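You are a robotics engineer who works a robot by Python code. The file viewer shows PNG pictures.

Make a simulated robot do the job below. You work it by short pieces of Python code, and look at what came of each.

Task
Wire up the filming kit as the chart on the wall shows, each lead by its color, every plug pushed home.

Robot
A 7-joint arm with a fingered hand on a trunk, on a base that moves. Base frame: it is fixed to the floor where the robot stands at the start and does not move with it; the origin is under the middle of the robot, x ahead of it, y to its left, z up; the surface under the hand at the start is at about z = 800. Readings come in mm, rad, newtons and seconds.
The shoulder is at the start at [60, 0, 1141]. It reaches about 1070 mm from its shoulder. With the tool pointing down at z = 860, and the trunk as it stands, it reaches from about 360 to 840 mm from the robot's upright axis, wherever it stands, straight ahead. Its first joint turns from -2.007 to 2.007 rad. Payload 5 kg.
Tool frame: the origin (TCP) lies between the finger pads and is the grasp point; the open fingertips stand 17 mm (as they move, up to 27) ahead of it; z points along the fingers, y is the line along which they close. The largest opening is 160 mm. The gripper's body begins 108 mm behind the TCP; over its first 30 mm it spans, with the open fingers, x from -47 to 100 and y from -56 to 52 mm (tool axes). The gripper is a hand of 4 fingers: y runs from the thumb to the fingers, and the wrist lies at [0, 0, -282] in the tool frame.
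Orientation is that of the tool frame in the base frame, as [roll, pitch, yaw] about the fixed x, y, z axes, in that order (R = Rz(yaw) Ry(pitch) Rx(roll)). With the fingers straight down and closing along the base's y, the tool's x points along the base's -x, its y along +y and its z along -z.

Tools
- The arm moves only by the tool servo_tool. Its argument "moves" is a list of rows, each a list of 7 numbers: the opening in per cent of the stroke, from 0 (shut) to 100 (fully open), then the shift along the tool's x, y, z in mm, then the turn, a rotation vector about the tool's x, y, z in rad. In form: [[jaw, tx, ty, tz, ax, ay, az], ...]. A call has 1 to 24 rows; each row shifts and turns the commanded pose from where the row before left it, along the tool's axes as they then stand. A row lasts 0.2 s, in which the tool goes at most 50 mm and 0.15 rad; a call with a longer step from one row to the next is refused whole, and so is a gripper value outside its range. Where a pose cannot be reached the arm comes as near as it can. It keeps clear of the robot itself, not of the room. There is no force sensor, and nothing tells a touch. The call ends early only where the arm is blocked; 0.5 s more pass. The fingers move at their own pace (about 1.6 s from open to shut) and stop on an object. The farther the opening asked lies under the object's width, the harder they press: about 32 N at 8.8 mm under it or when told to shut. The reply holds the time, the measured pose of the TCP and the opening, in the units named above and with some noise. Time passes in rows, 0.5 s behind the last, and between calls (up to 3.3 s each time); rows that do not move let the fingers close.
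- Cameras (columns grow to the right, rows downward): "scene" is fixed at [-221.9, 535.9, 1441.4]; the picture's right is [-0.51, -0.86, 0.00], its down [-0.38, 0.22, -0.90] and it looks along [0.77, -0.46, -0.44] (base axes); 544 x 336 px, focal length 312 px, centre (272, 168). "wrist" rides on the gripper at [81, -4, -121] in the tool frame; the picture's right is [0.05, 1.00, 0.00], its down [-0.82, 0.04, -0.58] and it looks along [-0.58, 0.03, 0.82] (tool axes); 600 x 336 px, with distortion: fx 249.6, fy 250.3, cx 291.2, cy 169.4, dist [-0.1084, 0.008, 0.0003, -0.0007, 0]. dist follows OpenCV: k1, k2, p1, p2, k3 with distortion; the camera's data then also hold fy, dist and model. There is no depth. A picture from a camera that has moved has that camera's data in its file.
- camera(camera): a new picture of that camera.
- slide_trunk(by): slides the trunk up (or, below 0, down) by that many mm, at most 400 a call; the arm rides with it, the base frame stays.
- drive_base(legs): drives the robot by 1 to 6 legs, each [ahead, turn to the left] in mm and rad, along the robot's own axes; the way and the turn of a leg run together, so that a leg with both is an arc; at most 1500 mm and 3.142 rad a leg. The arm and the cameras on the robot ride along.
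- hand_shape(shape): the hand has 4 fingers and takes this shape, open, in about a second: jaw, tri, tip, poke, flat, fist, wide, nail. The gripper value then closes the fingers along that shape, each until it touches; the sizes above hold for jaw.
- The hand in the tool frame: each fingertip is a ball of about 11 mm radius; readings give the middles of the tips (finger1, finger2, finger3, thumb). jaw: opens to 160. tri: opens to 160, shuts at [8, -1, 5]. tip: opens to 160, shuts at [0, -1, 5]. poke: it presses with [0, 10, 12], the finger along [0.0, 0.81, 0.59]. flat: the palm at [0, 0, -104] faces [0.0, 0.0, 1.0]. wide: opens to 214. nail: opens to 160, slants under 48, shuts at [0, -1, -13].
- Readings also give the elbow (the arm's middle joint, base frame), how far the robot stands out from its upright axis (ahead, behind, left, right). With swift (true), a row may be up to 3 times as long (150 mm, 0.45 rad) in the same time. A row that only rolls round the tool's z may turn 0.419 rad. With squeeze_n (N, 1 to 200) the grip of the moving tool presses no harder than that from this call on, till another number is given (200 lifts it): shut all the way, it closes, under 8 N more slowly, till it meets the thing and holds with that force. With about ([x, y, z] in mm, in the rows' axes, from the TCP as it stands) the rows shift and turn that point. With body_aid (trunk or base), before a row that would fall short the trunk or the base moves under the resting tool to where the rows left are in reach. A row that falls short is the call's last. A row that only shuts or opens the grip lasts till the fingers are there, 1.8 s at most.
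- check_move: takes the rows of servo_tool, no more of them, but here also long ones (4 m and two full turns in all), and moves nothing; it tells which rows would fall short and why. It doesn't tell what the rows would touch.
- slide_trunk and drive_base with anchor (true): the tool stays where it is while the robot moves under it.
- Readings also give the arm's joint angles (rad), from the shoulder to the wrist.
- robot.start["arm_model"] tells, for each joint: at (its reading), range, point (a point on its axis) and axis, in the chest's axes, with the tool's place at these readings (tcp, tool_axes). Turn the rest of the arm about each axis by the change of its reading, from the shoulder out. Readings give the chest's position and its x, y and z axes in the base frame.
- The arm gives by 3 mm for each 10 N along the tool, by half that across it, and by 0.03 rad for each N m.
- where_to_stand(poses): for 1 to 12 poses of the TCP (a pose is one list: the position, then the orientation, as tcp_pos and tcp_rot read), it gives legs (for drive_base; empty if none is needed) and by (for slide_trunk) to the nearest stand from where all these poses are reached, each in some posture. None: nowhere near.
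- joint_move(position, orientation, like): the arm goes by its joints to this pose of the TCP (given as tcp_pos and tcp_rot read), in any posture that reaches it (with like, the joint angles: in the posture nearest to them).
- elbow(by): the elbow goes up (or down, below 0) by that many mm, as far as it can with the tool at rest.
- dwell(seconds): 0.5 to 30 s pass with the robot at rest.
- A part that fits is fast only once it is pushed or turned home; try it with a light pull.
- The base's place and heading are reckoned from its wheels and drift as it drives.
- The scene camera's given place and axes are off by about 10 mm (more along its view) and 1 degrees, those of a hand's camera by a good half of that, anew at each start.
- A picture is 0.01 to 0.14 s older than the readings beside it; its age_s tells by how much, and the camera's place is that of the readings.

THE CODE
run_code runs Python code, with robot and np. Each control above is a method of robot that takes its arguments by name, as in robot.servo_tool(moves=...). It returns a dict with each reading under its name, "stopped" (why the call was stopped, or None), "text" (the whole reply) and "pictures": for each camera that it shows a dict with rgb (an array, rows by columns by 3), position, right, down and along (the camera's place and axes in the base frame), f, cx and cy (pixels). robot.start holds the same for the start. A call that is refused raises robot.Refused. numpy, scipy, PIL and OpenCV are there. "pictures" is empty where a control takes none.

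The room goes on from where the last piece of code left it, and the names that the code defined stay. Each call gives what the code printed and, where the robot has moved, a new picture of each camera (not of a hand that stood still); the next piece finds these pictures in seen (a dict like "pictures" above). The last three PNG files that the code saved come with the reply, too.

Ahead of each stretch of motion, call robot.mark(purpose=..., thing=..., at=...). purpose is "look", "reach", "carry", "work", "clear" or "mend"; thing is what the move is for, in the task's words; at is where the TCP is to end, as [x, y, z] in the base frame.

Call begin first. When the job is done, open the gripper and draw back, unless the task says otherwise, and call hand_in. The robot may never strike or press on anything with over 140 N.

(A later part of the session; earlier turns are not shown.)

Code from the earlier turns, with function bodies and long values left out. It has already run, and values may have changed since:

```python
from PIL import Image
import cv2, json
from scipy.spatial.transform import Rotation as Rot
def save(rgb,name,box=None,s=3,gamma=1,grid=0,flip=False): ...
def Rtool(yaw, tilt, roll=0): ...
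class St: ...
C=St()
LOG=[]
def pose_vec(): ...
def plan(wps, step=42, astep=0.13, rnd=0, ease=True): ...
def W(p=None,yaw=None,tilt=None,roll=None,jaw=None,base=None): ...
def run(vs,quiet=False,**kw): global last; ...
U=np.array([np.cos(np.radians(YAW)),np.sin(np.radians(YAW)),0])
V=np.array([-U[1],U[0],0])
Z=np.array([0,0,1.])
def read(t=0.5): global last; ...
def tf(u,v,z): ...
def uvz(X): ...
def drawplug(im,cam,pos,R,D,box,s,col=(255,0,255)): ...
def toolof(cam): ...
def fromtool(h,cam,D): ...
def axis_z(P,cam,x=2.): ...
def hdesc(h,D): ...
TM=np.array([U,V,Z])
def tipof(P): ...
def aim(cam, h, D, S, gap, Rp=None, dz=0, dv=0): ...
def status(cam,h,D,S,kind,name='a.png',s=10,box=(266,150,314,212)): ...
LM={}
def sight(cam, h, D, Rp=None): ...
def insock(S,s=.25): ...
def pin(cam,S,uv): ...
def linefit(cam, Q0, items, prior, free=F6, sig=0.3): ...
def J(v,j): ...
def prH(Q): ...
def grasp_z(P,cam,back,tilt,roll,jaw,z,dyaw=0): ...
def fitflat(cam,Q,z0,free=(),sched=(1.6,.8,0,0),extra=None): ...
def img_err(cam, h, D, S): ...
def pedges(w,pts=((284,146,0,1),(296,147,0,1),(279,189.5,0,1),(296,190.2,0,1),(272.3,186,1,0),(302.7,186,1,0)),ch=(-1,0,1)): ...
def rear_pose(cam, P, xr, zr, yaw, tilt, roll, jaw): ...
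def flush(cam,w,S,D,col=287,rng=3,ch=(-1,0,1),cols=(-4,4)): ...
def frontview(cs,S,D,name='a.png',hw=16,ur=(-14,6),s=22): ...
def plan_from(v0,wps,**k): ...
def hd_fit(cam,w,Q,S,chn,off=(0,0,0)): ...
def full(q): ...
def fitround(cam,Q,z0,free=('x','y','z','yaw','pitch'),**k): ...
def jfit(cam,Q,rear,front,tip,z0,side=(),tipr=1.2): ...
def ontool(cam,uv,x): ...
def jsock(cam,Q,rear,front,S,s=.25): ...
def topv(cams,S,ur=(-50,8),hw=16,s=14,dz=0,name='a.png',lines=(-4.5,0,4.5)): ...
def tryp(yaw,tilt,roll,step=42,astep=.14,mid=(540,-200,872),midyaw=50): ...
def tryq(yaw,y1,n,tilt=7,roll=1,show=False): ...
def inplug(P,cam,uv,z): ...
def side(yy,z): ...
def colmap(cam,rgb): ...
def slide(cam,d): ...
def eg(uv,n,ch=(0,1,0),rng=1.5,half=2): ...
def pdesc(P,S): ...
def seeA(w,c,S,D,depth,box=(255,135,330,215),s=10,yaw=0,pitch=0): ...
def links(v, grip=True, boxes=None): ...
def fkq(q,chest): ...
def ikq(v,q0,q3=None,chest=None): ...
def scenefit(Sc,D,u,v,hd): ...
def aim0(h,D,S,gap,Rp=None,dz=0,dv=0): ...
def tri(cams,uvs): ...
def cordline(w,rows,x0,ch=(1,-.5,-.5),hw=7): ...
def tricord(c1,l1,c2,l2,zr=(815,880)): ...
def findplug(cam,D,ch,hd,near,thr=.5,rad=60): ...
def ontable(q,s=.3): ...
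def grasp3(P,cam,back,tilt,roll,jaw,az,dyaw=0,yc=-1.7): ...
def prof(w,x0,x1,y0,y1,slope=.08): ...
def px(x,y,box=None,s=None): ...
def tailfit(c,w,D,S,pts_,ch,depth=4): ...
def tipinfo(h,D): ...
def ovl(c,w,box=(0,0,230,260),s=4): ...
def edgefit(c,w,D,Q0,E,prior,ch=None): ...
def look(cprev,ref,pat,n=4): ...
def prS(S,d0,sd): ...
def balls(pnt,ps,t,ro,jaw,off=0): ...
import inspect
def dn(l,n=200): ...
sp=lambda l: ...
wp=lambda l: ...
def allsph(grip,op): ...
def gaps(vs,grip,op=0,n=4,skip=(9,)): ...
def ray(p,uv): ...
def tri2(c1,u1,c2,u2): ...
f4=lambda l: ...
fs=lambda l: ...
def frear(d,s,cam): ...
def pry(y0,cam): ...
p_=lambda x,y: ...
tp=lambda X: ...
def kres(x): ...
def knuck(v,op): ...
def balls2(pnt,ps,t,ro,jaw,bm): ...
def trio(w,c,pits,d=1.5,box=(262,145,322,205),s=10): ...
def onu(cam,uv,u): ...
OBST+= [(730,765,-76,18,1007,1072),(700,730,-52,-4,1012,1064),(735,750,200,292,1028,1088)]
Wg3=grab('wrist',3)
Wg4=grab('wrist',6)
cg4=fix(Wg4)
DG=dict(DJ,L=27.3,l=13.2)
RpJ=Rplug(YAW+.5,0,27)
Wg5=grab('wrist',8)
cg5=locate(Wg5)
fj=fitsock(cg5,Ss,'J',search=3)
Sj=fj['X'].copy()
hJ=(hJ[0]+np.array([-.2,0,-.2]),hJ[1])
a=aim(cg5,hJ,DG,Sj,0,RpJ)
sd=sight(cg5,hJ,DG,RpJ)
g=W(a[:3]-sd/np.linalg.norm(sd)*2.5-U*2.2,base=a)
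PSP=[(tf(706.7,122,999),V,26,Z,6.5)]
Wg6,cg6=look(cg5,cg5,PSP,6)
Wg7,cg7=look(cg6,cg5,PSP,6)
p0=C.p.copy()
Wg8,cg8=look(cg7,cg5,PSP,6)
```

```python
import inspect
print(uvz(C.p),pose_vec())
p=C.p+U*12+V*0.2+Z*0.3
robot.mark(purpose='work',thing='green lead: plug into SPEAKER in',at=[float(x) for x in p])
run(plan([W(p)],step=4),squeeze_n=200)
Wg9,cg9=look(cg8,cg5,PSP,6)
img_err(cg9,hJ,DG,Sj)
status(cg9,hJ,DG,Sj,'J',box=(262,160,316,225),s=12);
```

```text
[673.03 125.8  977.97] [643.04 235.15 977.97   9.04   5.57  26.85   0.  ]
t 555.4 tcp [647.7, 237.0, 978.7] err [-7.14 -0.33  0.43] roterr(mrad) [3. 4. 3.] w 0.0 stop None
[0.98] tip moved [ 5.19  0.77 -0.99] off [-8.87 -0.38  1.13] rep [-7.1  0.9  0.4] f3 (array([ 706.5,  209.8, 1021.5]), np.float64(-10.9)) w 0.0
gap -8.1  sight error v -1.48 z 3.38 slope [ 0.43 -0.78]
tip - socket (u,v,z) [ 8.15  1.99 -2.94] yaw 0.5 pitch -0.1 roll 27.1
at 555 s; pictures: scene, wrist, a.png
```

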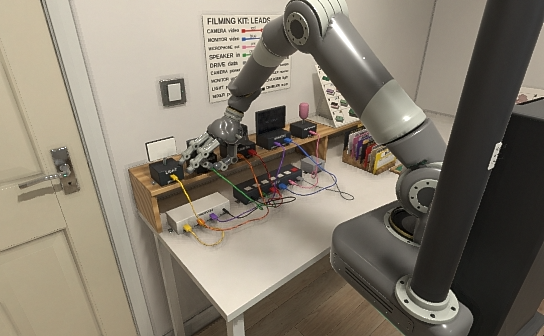

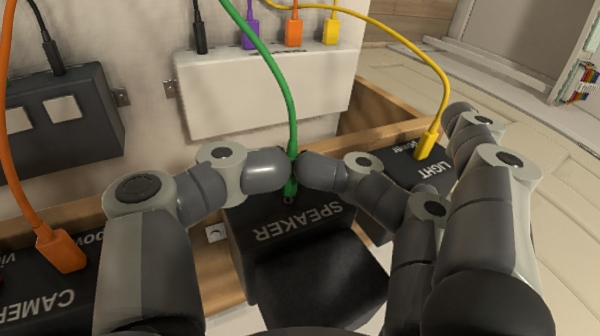

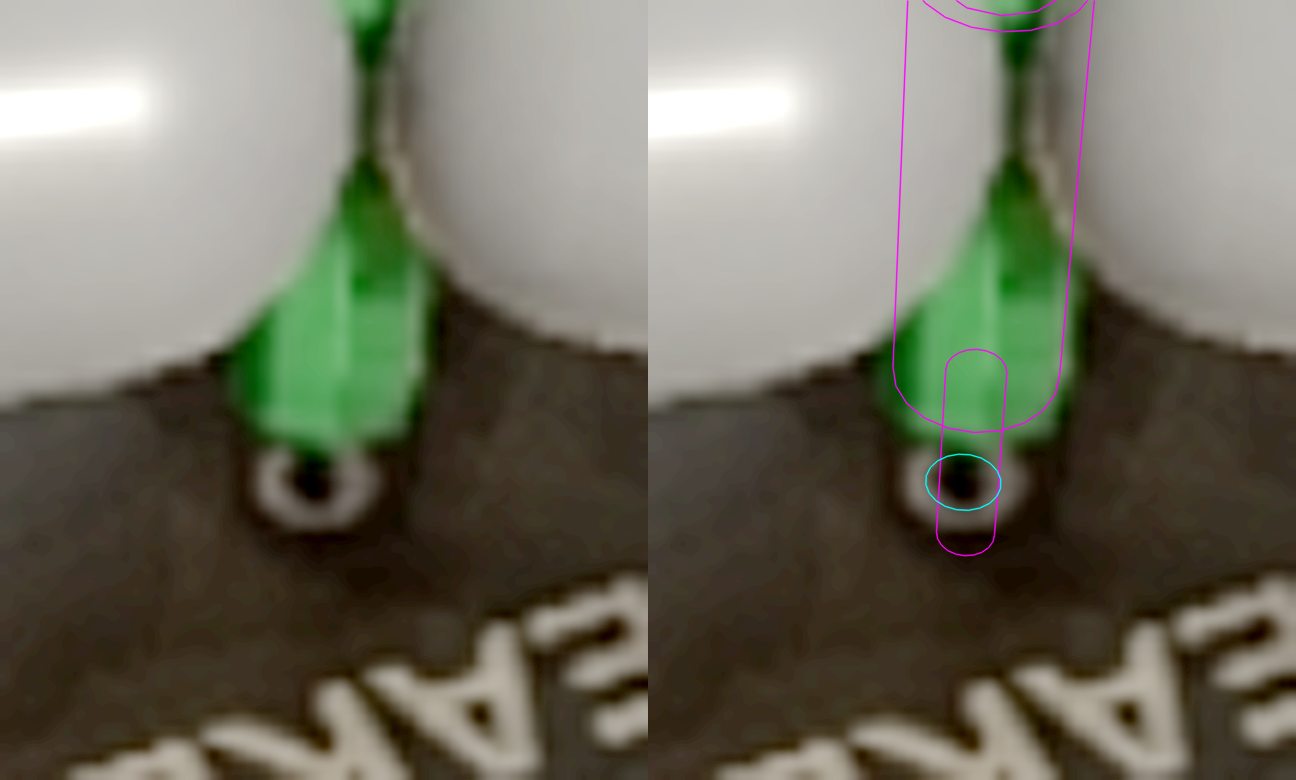

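```python
print(DG,Sj,uvz(Sj))
for n in ['Wg5','Wg6','Wg7','Wg8','Wg9']:
    print(n, n in globals())
box=(268,178,312,222)
ims=[]
for w in (Wg5,Wg6,Wg7,Wg8,Wg9):
    im=save(w['rgb'],None,box,8,1).astype(float);g=np.log(im+10);lo,hi=np.percentile(g,[.5,99]);ims.append(np.clip((g-lo)/(hi-lo)*255,0,255).astype(np.uint8))
Image.fromarray(np.hstack(ims)).save('a.png')
for c in (cg5,cg6,cg7,cg8,cg9):
    P=fromtool(hJ,c,DG);print(uvz(tipof(P)-Sj),uvz(toolof(c)[0]))
print({k:v for k,v in last.items() if k not in('pictures','text')})
print(OBST)
```

```text
{'L': 27.3, 'W': 9.0, 'H': 9.0, 'l': 13.2, 'w': 3.3, 'h': 3.3, 'round': 1.0, 'rr': 3.3, 'lr': 8.526644387060525} [676.88 236.92 983.59] [706.7  121.95 983.59]
Wg5 True
Wg6 True
Wg7 True
Wg8 True
Wg9 True
[-17.11  -2.32   2.02] [650.91 121.18 984.31]
[-4.01 -0.06  1.46] [664.02 123.73 983.71]
[0.48 0.71 0.22] [668.51 124.47 982.49]
[ 2.96  1.22 -1.95] [670.99 125.05 980.27]
[ 8.15  1.99 -2.94] [676.16 125.61 979.41]
{'stopped': None, 'clock': 555.4, 'tcp_pos': [647.7, 237.0, 978.7], 'tcp_rot': [2.668, 0.083, -3.025], 'gripper_width': 0.0, 'shape': 'nail', 'fingertips': [[30.4, 95.4, 4.9], [0.1, 11.6, -10.8], [-29.5, 94.3, 3.8], [0.6, -13.8, -13.4]], 'joint angles': [-0.527, 0.668, -0.482, 1.602, -1.878, -1.237, 1.395], 'elbow': [301.1, 116.4, 1422.3], "joints allow a turn about the tool's z of": [1.571, -4.538], 'trunk travel left (down, up)': [-750.0, 240.0], 'robot x, y, heading': [-5.4, 2.2, -0.0], 'stands out': [698.0, 302.0, 345.0, 345.0], 'chest position': [-1.9, -1.3, 1141.2], 'chest axes': [[1.0, 0.0002, 0.0017], [-0.0002, 1.0, 0.0002], [-0.0017, -0.0002, 1.0]]}
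[(655.7, 735, -287, 9.5, 800.5, 848.5), (655.7, 735, 80, 276, 800.5, 848.5), (655.7, 735, -428, -355, 800.5, 848.5), (696, 850, -900, 322, 944.6, 959.6), (706.7, 786, -82.3, 25.6, 959.6, 1007.6), (706.7, 786, -259, -143.3, 959.6, 1007.6), (706.7, 786, -417, -329, 959.6, 1007.6), (706.7, 786, 84, 160, 959.6, 1007.6), (706.7, 786, 208, 284, 959.6, 1007.6), (300, 850, -1200, 322, 780, 801), [476, 700, -760, -545, 800, 925.0], (618, 656, -266, -249, 820, 827.5), (618, 656, -214.5, -205, 819, 828.5), (618, 656, -399, -386, 820, 827.5), (618, 656, -172, -152, 818, 829.5), (618, 656, -124.2, -104, 818, 829.5), (618, 656, -71.2, -61.8, 819, 828.5), (618, 656, -23.5, -13.5, 819, 828.8), (618, 656, 99.6, 109.6, 819, 828.8), (618, 656, 241.2, 257.6, 819.7, 827.9), (618, 656, 143.7, 160.3, 820, 828.6), (665.8, 685.8, -268, -8, 848, 852.6), (677.8, 706.7, -64, -43.7, 977.8, 989), (674, 706.7, -180.8, -168.4, 980.3, 987.3), (668, 706.7, -240.7, -220.5, 977.7, 988.9), (618, 656, 191.2, 207.8, 820, 828.6), (715, 770, 92, 152, 1007, 1055), (674, 706.7, -8.1, 4.1, 979.8, 986.8), (730, 765, -76, 18, 1007, 1072), (700, 730, -52, -4, 1012, 1064), (735, 750, 200, 292, 1028, 1088)]
at 555 s; pictures: a.png
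```

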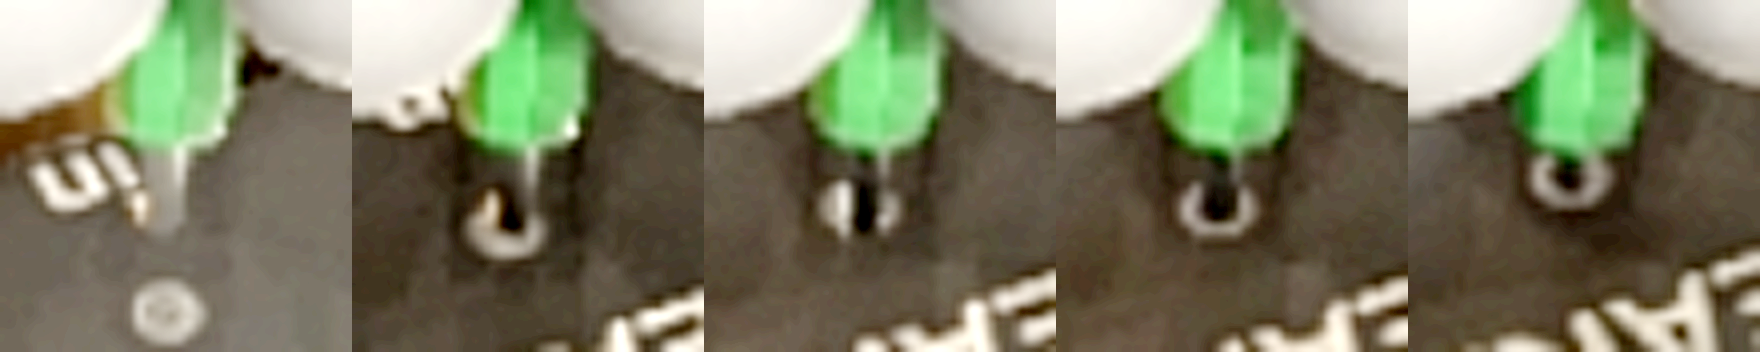

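```python
print(LM.keys())
for i,(v,r) in enumerate(LOG):
    a=uvz(v[:3])
    if r.get('tcp_pos') is None: continue
    e=uvz(np.array(r['tcp_pos'])-v[:3])
    if (a[0]>600 and (e[0]<-2.5 or i>len(LOG)-7)) and (abs(a[1]+210)<15 or abs(a[1]+18)<15 or a[1]<-330 and a[2]>900 or abs(a[1]-122)<25): print(i,r['clock'],a,np.round(v[3:],1),'err',np.round(e,1),'act',np.round(a+e,1),r['gripper_width'],r['fingertips'][2])
pt,Rt=toolof(cg9)
print(gaps([np.r_[pt,pose_vec()[3:]]],'nail',0,6))
```

```text
dict_keys(['btn0', 'btn1', 'btn2', 'btn3', 'btn4', 'btn5', 'btn6', 'mixdrv', 'mixmic', 'mixmon', 'mixcam', 'mixspk', 'campow', 'camvid', 'monpow', 'mixpow', 'drive', 'chglight', 'mic', 'light', 'speaker', 'monvid', 'chgcam', 'chgmon', 'chgmix', 'p-271_809', 'p-255_809', 'p-239_809', 'p-223_809', 'p-207_809', 'p-175_809', 'p-159_809', 'p-143_809', 'p-127_809', 'p-111_809', 'p-95_809', 'p-79_809', 'p-159_840', 'p-143_840', 'p-127_840', 'p94_809', 'p-398_809', 'p-414_840', 'p-398_840', 'p-382_840', 'p-68_968', 'p-52_968', 'p-36_968', 'p-20_968', 'p-4_968', 'p12_968', 'p-52_999', 'p-36_999', 'p-20_999', 'p-4_999', 'p-245_968', 'p-181_968', 'p-165_968', 'p-403_999', 'p-387_999', 'p-371_999'])
40 60.6 [ 696.06 -369.87  983.28] [ 9.4  7.1 19.9  0. ] err [-3.1 -1.   2.4] act [ 693.  -370.9  985.7] 0.0 [-30.5, 95.3, 4.8]
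41 61.3 [ 697.86 -369.87  983.18] [ 9.4  7.1 19.9  0. ] err [-2.8 -0.5  2.4] act [ 695.1 -370.4  985.6] 0.0 [-30.5, 95.3, 4.8]
103 151.5 [ 628.84 -210.72  821.73] [-343.6    5.8    1.1    0. ] err [-3.3 -0.1  0.1] act [ 625.6 -210.8  821.8] 0.7 [-29.5, 104.1, 2.2]
107 156.7 [ 622.99 -207.65  821.12] [-344.6    8.8    1.1    0. ] err [-3.5 -1.7 -0. ] act [ 619.4 -209.3  821.1] 0.1 [-29.7, 96.0, 4.1]
108 157.5 [ 628.49 -207.65  821.12] [-344.6    8.8    1.1    0. ] err [-4.9 -0.7 -0. ] act [ 623.6 -208.4  821.1] 0.1 [-30.1, 93.2, 4.8]
109 158.2 [ 630.99 -207.65  821.12] [-344.6    8.8    1.1    0. ] err [-7.3 -1.2 -0.2] act [ 623.7 -208.8  820.9] 0.1 [-30.1, 93.2, 4.8]
221 312.7 [630.83 -18.94 822.89] [16.5  7.2 -0.3  0. ] err [-5.  -0.9  0.8] act [625.8 -19.9 823.7] 0.0 [-29.9, 95.7, 4.1]
225 317.8 [628.11 -16.6  821.  ] [14.7  7.  -0.3  0. ] err [-7.1 -0.1  0.5] act [621.1 -16.7 821.5] 0.0 [-30.6, 93.5, 4.5]
226 318.2 [628.71 -16.6  824.2 ] [14.7  7.  -0.3  0. ] err [-8.3  0.8  0.7] act [620.4 -15.8 824.9] 0.0 [-30.6, 93.5, 4.5]
227 318.5 [629.51 -16.6  825.  ] [14.7  7.  -0.3  0. ] err [-9.   0.6  0.1] act [620.5 -16.  825.1] 0.0 [-30.6, 93.5, 4.5]
238 333.5 [636.11 108.23 822.35] [ 9.7  9.4 26.7  0. ] err [-6.4  0.   0.7] act [629.7 108.3 823.1] 0.2 [-30.0, 95.1, 4.2]
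239 333.8 [638.61 108.23 822.35] [ 9.7  9.4 26.7  0. ] err [-8.8  0.1  0.7] act [629.8 108.3 823.1] 0.2 [-30.0, 95.1, 4.2]
348 525.6 [687.19  -5.37 985.66] [18.4 25.6 -0.4  0. ] err [-2.8  1.1  0.8] act [684.4  -4.3 986.5] 2.3 [-30.4, 103.8, 0.9]
363 552.0 [653.2  123.42 982.47] [ 9.2  5.5 27.   0. ] err [-0.6 -1.5  1.2] act [652.6 122.  983.7] 0.3 [-29.6, 93.7, 3.6]
364 552.8 [666.23 125.05 981.87] [ 9.   5.6 26.9  0. ] err [-0.2  1.   2.4] act [666.  126.  984.3] 0.3 [-29.6, 93.7, 3.6]
365 553.5 [671.43 125.4  980.17] [ 9.   5.6 26.9  0. ] err [-0.8  0.6  1.4] act [670.6 125.9 981.6] 0.2 [-29.6, 93.7, 3.6]
366 554.2 [673.03 125.8  977.97] [ 9.   5.6 26.9  0. ] err [0.2 0.7 2.7] act [673.2 126.5 980.7] 0.2 [-29.6, 93.7, 3.6]
367 555.4 [685.03 126.   978.27] [ 9.   5.6 26.9  0. ] err [-7.1  0.9  0.4] act [677.9 126.8 978.7] 0.0 [-29.5, 94.3, 3.8]
[(2, 'f3', 8), (6, 'f3k2', 26), (17, 'thk1', 3), (18, 'f3+', 30), (19, 'thk1', 7), (19, 'palm', 28)]
at 555 s; pictures: none, as the robot has not moved
```

```python
p=C.p+U*0.8-V*0.6+Z*1.3
run(plan([W(p)],step=1.0))
Wg10,cg10=look(cg9,cg5,PSP,6)
img_err(cg10,hJ,DG,Sj)
status(cg10,hJ,DG,Sj,'J',box=(262,150,316,215),s=12);
```

```text
t 556.1 tcp [647.8, 237.0, 979.0] err [-7.93  0.13 -0.57] roterr(mrad) [2. 6. 3.] w 0.0 stop None
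[0.98] tip moved [ 0.1  -0.06  0.26] off [-9.57  0.16  0.11] rep [-7.8  1.4 -0.6] f3 (array([ 706.6,  209.7, 1021.7]), np.float64(-11.0)) w 0.0
gap -8.2  sight error v -1.59 z 3.72 slope [ 0.43 -0.78]
tip - socket (u,v,z) [ 8.24  1.93 -2.68] yaw 0.5 pitch -0.1 roll 27.1
at 556 s; pictures: scene, wrist, a.png
```

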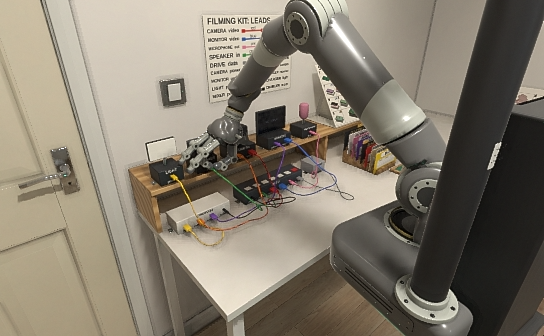

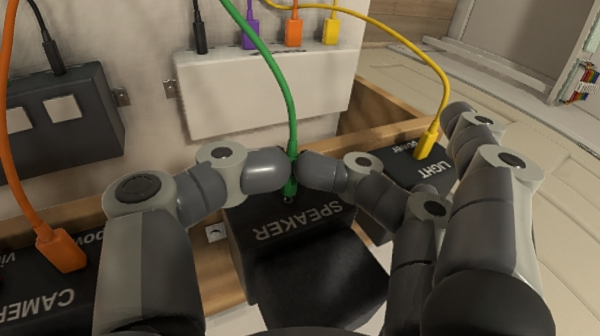

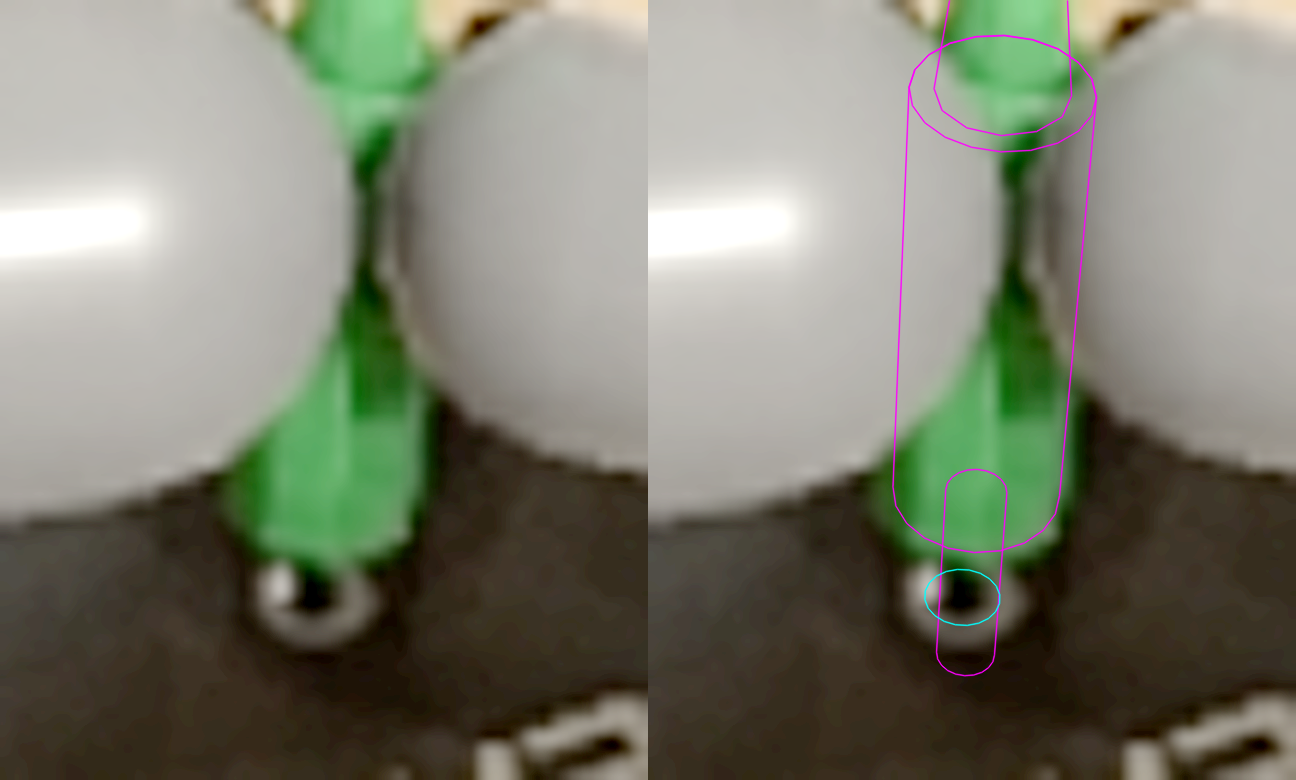

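```python
box=(272,125,312,210)
ims=[]
for w in (Wg5,Wg8,Wg9,Wg10):
    im=save(w['rgb'],None,box,11,1).astype(float);g=np.log(im+20);lo,hi=np.percentile(g,[.5,99]);im=np.clip((g-lo)/(hi-lo)*255,0,255).astype(np.uint8)
    for y in range(130,210,10): im[int((y-box[1]+.5)*11),:14]=(255,0,0); cv2.putText(im,str(y),(16,int((y-box[1]+.5)*11)+4),0,.45,(255,0,0),1)
    ims.append(im)
Image.fromarray(np.hstack(ims)).save('a.png')
print(hJ)
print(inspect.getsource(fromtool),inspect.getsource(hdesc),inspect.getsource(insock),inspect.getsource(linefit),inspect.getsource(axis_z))
```

```text
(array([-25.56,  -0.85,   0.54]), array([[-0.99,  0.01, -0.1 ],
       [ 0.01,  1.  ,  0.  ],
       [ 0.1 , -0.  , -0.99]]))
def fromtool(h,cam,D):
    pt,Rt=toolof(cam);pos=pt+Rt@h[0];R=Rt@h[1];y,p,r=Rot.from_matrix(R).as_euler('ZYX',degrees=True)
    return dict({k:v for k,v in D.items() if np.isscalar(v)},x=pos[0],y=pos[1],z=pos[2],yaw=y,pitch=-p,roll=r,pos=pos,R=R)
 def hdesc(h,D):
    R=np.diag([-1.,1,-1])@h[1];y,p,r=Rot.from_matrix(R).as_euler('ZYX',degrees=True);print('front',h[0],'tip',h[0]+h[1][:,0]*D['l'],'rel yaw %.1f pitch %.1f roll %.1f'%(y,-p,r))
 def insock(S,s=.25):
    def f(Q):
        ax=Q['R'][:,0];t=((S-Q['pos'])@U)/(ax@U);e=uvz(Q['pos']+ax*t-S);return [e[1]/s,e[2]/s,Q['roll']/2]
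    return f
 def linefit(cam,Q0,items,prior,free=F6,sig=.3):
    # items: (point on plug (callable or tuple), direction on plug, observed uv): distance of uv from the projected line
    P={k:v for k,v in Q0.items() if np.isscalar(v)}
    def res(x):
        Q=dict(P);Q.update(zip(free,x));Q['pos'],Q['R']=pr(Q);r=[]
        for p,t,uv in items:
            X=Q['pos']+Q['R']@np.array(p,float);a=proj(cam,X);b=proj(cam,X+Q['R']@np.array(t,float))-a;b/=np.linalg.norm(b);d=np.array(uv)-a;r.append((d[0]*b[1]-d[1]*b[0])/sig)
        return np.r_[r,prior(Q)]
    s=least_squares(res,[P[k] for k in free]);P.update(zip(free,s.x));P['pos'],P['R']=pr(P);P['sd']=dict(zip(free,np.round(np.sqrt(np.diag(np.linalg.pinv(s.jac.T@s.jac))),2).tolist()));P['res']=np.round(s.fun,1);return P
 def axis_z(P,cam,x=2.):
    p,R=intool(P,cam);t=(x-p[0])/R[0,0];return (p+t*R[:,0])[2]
at 556 s; pictures: a.png
```

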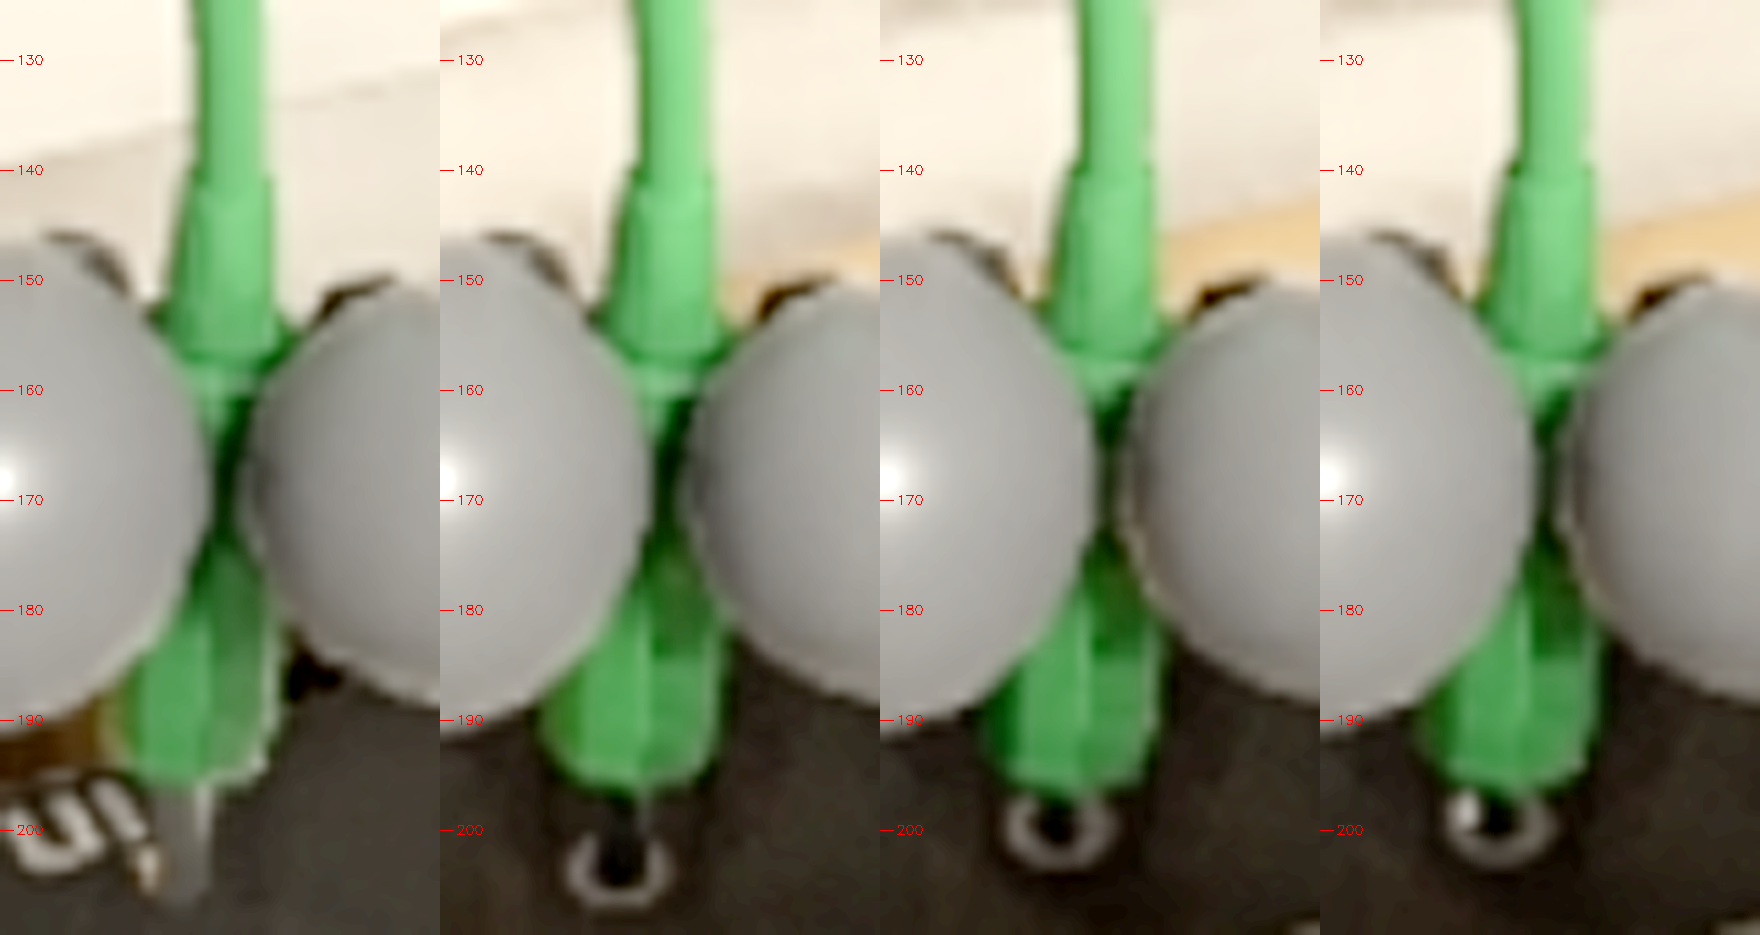

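```python
p=C.p+V*1.0-Z*2.5
run(plan([W(p)],step=1.0,ease=False))
Wg11,cg11=look(cg10,cg5,PSP,6)
img_err(cg11,hJ,DG,Sj)
status(cg11,hJ,DG,Sj,'J',box=(262,150,316,215),s=12);
```

```text
t 557.1 tcp [648.5, 237.4, 978.2] err [-7.07 -0.46  1.13] roterr(mrad) [4. 0. 2.] w 0.0 stop None
[0.98] tip moved [ 1.04  0.   -0.22] off [-8.53 -0.79  2.3 ] rep [-7.   0.7  1.1] f3 (array([ 707.7,  209.7, 1021.5]), np.float64(-12.1)) w 0.0
gap -9.3  sight error v -2.00 z 4.27 slope [ 0.42 -0.77]
tip - socket (u,v,z) [ 9.28  1.93 -2.9 ] yaw 0.4 pitch 0.0 roll 27.1
at 557 s; pictures: scene, wrist, a.png
```

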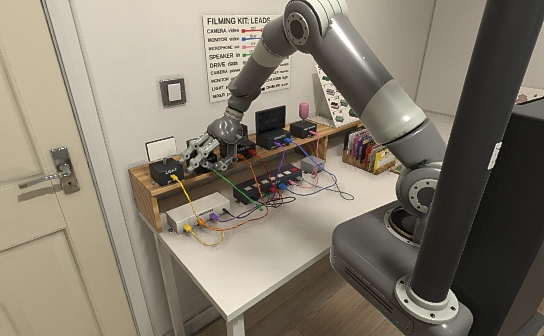

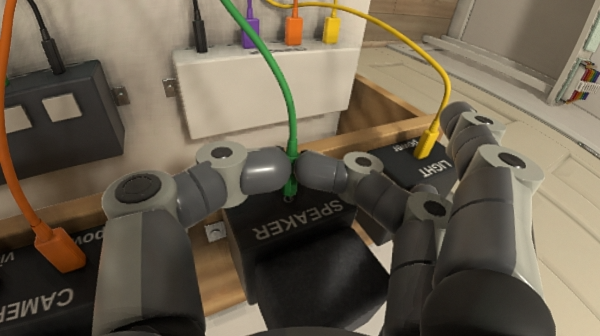

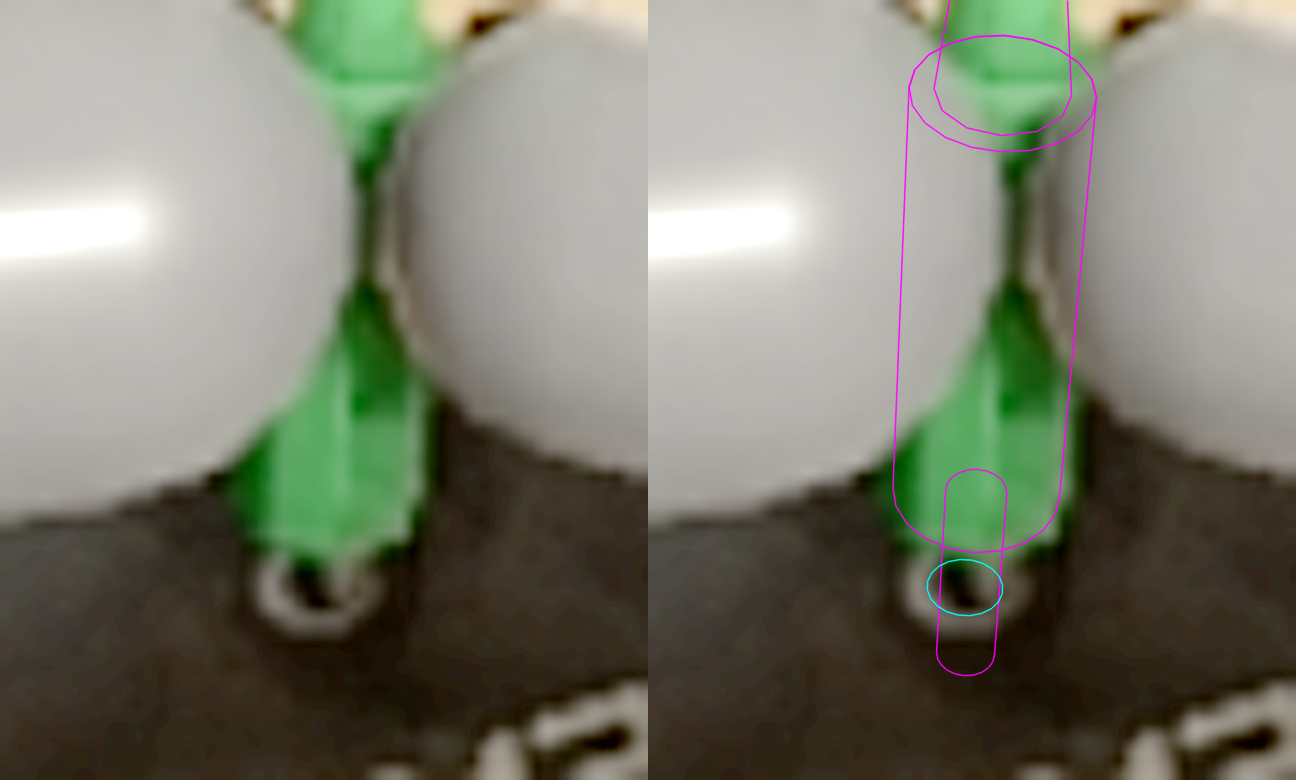

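```python
for k,v in list(globals().items()):
    if isinstance(v,dict) and 'L' in v and v.get('round',0) and np.isscalar(v.get('L')): print(k,{a:round(float(b),1) for a,b in v.items() if np.isscalar(b) and not isinstance(b,str)})
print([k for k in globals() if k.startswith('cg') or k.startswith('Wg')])
for i,(v,r) in enumerate(LOG):
    a=uvz(v[:3])
    if r.get('tcp_pos') is None: continue
    e=uvz(np.array(r['tcp_pos'])-v[:3])
    if a[0]>600 and abs(a[1]+66)<8 and a[2]<850: print(i,r['clock'],a,np.round(v[3:],1),'err',np.round(e,1),'act',np.round(a+e,1),r['gripper_width'])
for i,c in zip(range(363,370),(cg5,cg6,cg7,cg8,cg9,cg10,cg11)):
    v=LOG[i][0];pt,Rt=toolof(c);print(i,np.round(Rot.from_matrix(Rtool(*v[3:6]).T@Rt).as_rotvec()*1000,1), np.round(Rot.from_matrix(Rtool(*v[3:6]).T@Rot.from_euler('xyz',LOG[i][1]['tcp_rot']).as_matrix()).as_rotvec()*1000,1))
```

```text
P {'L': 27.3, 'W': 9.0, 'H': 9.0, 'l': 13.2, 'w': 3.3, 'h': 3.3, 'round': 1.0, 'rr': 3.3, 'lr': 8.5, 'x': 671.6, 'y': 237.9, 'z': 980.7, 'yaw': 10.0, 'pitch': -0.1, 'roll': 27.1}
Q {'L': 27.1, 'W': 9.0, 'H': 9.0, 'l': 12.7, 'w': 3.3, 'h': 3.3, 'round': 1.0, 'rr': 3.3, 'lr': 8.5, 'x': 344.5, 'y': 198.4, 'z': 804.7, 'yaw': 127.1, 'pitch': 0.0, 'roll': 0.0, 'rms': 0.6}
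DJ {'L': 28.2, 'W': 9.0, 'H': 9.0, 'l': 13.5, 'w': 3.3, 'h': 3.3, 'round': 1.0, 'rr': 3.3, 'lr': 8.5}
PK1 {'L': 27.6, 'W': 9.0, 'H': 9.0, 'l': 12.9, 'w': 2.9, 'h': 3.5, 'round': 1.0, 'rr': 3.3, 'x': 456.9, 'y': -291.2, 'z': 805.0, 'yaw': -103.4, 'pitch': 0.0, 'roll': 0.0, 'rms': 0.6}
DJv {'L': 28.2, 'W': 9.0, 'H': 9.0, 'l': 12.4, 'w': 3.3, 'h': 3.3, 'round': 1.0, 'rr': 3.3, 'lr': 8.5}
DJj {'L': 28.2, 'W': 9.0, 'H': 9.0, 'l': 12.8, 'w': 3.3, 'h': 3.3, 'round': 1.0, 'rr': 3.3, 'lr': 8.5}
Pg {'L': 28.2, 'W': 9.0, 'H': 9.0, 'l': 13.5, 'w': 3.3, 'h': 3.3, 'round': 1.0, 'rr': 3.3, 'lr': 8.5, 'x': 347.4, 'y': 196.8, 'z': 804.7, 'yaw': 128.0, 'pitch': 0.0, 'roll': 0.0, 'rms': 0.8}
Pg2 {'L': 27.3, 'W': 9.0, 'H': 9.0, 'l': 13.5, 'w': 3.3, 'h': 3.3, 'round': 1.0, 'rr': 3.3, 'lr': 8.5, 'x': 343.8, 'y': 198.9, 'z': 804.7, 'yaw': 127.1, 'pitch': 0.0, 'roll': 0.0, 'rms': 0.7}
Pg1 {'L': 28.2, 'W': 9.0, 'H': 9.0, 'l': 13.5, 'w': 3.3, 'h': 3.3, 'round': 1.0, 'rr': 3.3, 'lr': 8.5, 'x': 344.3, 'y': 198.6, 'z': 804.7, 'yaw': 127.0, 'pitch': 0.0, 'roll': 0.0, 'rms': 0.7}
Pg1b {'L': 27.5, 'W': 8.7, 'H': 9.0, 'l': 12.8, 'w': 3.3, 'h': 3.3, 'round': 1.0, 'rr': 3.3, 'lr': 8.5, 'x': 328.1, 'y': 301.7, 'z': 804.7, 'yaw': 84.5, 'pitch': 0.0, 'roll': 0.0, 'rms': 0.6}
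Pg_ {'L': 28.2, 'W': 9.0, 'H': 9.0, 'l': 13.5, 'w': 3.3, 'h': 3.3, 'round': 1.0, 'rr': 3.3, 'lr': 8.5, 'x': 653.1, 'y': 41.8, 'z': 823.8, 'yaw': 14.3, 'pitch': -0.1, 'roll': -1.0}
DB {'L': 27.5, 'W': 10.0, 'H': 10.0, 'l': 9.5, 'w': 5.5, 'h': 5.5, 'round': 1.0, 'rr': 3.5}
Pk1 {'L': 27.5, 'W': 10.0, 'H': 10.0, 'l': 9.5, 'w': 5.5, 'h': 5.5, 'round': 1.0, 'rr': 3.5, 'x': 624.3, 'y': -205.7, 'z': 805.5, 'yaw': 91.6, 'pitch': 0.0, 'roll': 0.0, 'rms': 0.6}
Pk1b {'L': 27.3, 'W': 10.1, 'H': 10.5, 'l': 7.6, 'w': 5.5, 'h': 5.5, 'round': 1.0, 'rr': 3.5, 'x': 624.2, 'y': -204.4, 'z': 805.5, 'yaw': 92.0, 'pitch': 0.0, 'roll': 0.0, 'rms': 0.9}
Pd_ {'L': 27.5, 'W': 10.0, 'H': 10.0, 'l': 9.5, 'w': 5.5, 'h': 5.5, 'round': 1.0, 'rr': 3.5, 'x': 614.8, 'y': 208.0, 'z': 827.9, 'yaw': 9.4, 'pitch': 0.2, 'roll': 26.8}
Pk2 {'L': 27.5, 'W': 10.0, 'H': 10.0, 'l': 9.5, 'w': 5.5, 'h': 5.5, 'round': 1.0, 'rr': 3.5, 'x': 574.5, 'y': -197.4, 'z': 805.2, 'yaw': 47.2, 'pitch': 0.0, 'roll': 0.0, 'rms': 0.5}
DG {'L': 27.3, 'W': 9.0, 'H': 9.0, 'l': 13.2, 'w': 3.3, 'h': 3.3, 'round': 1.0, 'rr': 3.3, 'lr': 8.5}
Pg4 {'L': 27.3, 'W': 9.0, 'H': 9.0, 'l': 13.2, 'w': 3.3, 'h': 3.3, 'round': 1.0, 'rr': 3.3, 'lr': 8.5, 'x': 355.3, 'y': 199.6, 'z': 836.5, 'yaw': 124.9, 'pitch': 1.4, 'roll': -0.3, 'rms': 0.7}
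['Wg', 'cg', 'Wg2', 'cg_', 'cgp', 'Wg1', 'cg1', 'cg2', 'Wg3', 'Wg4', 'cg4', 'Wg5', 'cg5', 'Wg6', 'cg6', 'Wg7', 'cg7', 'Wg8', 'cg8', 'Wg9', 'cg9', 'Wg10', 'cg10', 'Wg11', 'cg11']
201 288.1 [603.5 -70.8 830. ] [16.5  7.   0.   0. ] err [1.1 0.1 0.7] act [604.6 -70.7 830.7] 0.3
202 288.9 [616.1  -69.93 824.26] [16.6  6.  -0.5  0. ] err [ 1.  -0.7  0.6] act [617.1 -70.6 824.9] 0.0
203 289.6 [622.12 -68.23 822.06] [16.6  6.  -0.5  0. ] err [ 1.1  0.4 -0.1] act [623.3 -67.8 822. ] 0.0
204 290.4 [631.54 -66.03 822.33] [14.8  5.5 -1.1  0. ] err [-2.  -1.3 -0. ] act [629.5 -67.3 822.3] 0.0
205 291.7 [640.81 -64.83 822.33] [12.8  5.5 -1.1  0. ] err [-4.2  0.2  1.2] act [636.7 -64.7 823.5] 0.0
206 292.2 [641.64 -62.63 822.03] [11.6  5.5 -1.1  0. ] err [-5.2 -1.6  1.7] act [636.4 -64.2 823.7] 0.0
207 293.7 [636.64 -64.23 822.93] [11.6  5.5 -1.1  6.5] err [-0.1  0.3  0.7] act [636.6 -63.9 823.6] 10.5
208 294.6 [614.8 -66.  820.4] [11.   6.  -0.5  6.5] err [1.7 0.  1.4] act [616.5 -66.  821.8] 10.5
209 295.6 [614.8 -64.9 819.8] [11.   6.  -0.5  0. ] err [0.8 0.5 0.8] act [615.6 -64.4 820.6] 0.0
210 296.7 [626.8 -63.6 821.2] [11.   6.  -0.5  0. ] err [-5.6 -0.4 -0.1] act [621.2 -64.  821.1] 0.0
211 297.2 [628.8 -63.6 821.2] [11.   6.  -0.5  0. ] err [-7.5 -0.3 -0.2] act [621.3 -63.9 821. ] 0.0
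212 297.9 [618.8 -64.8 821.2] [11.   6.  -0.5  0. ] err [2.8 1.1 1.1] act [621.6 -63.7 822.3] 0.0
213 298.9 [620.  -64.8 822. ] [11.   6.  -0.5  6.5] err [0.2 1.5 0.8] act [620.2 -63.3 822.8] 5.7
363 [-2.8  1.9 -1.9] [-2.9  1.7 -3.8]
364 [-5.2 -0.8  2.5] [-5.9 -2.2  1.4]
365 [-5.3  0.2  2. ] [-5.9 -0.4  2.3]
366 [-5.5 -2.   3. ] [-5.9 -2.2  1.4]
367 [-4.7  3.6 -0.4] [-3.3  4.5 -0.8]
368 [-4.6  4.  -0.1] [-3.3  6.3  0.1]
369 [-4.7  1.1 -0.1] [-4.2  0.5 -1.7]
at 557 s; pictures: none, as the robot has not moved
```

```python
box=(272,125,312,212)
ims=[]
for w in (Wg3,Wg4,Wg5,Wg11):
    im=save(w['rgb'],None,box,11,1).astype(float);g=np.log(im+20);lo,hi=np.percentile(g,[.5,99]);im=np.clip((g-lo)/(hi-lo)*255,0,255).astype(np.uint8)
    for y in range(130,210,10): im[int((y-box[1]+.5)*11),:14]=(255,0,0); cv2.putText(im,str(y),(16,int((y-box[1]+.5)*11)+4),0,.45,(255,0,0),1)
    ims.append(im)
P_=fromtool(hJ,cg4,DG);im2=ims[1].copy();drawplug(im2,cg4,P_['pos'],P_['R'],P_,box,11)
Image.fromarray(np.hstack(ims+[im2])).save('a.png')
for i in range(356,364): print(i,LOG[i][1]['clock'],np.round(LOG[i][0],1),LOG[i][1]['tcp_pos'],LOG[i][1]['gripper_width'])
```

```text
356 536.7 [676.6 112.4 978.1  16.8  45.   -9.    0. ] [668.8, 109.3, 976.5] 0.1
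357 539.4 [ 644.4  111.1 1005.1   21.5   32.    -3.     8. ] [644.5, 111.4, 1006.7] 12.6
358 540.4 [ 621.   106.  1018.    14.5   16.     0.    10. ] [621.3, 105.5, 1018.3] 15.4
359 543.8 [359.2 178.8 848.2 124.5   8.    3.   10. ] [356.3, 179.6, 848.9] 15.4
360 544.9 [359.9 178.2 800.3 127.    7.5   1.5  10. ] [357.4, 178.7, 801.8] 15.4
361 546.6 [359.1 178.5 800.3 127.    7.5   1.5   0. ] [356.9, 179.1, 801.7] 1.4
362 547.9 [370.  179.1 833.3 124.    7.5   1.5   0. ] [370.0, 179.0, 834.8] 0.3
363 552.0 [623.9 229.5 982.5   9.2   5.5  27.    0. ] [623.5, 228.0, 983.7] 0.3
at 557 s; pictures: none, as the robot has not moved
```

View a.png

```text
The path a.png is not an absolute path, it should start with `/`. Maybe you meant /a.png?
```

```python
import os
Image.fromarray(np.hstack(ims+[im2])).resize((1800,783)).save('b.png');print(os.getcwd())
```

```text
/workdir/runs/start0
at 557 s; pictures: b.png
```

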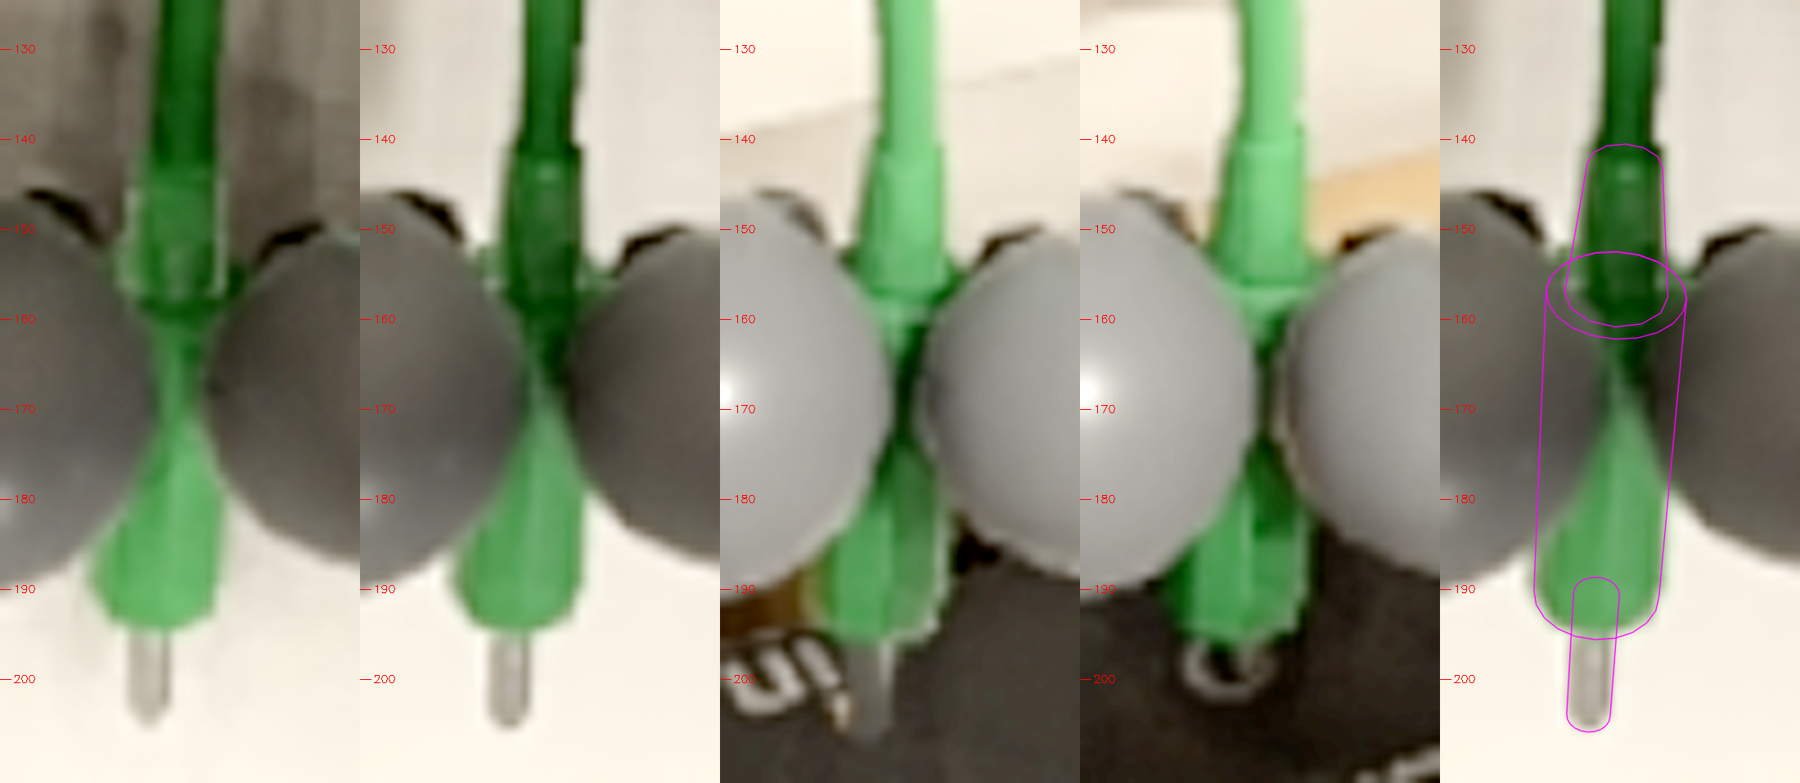

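```python
v0=pose_vec();pv=hJ[0]+hJ[1][:,0]*10.5
v1=W(tilt=v0[4]-2.6);v1[:3]=v0[:3]+(Rtool(*v0[3:6])-Rtool(*v1[3:6]))@pv
print(uvz(v1[:3]-v0[:3]),uvz(Rtool(*v0[3:6])@hJ[1][:,0]*100),uvz(Rtool(*v1[3:6])@hJ[1][:,0]*100))
va=v1.copy();va[:3]=uvz(toolof(cg11)[0])@TM+v1[:3]-v0[:3]
vb=va.copy();vb[:3]+=U*8
print(gaps([va,vb],'nail',0,4))
```

```text
[-0.05 -0.74  1.46] [100.     0.59   0.07] [99.89  2.64 -3.98]
[(1, 'f3k2', 26), (2, 'f3', 8), (7, 'palm', 28), (8, 'f3+', 30)]
at 557 s; pictures: none, as the robot has not moved
```

```python
run([v0+(v1-v0)*s for s in (.35,.7,1)])
Wg12,cg12=look(cg11,cg5,PSP,6)
img_err(cg12,hJ,DG,Sj)
status(cg12,hJ,DG,Sj,'J',box=(262,135,316,212),s=11);
```

```text
t 558.1 tcp [648.6, 236.1, 979.4] err [-7.03 -1.02  0.87] roterr(mrad) [0. 2. 2.] w 0.0 stop None
[0.98] tip moved [ 0.5   0.23 -0.47] off [-8.02 -0.6   2.03] rep [-7.1  0.2  0.9] f3 (array([ 708.2,  210. , 1021. ]), np.float64(-12.6)) w 0.0
gap -9.8  sight error v -2.34 z 4.97 slope [ 0.46 -0.85]
tip - socket (u,v,z) [ 9.78  2.17 -3.37] yaw 1.5 pitch -2.5 roll 26.9
at 558 s; pictures: scene, wrist, a.png
```

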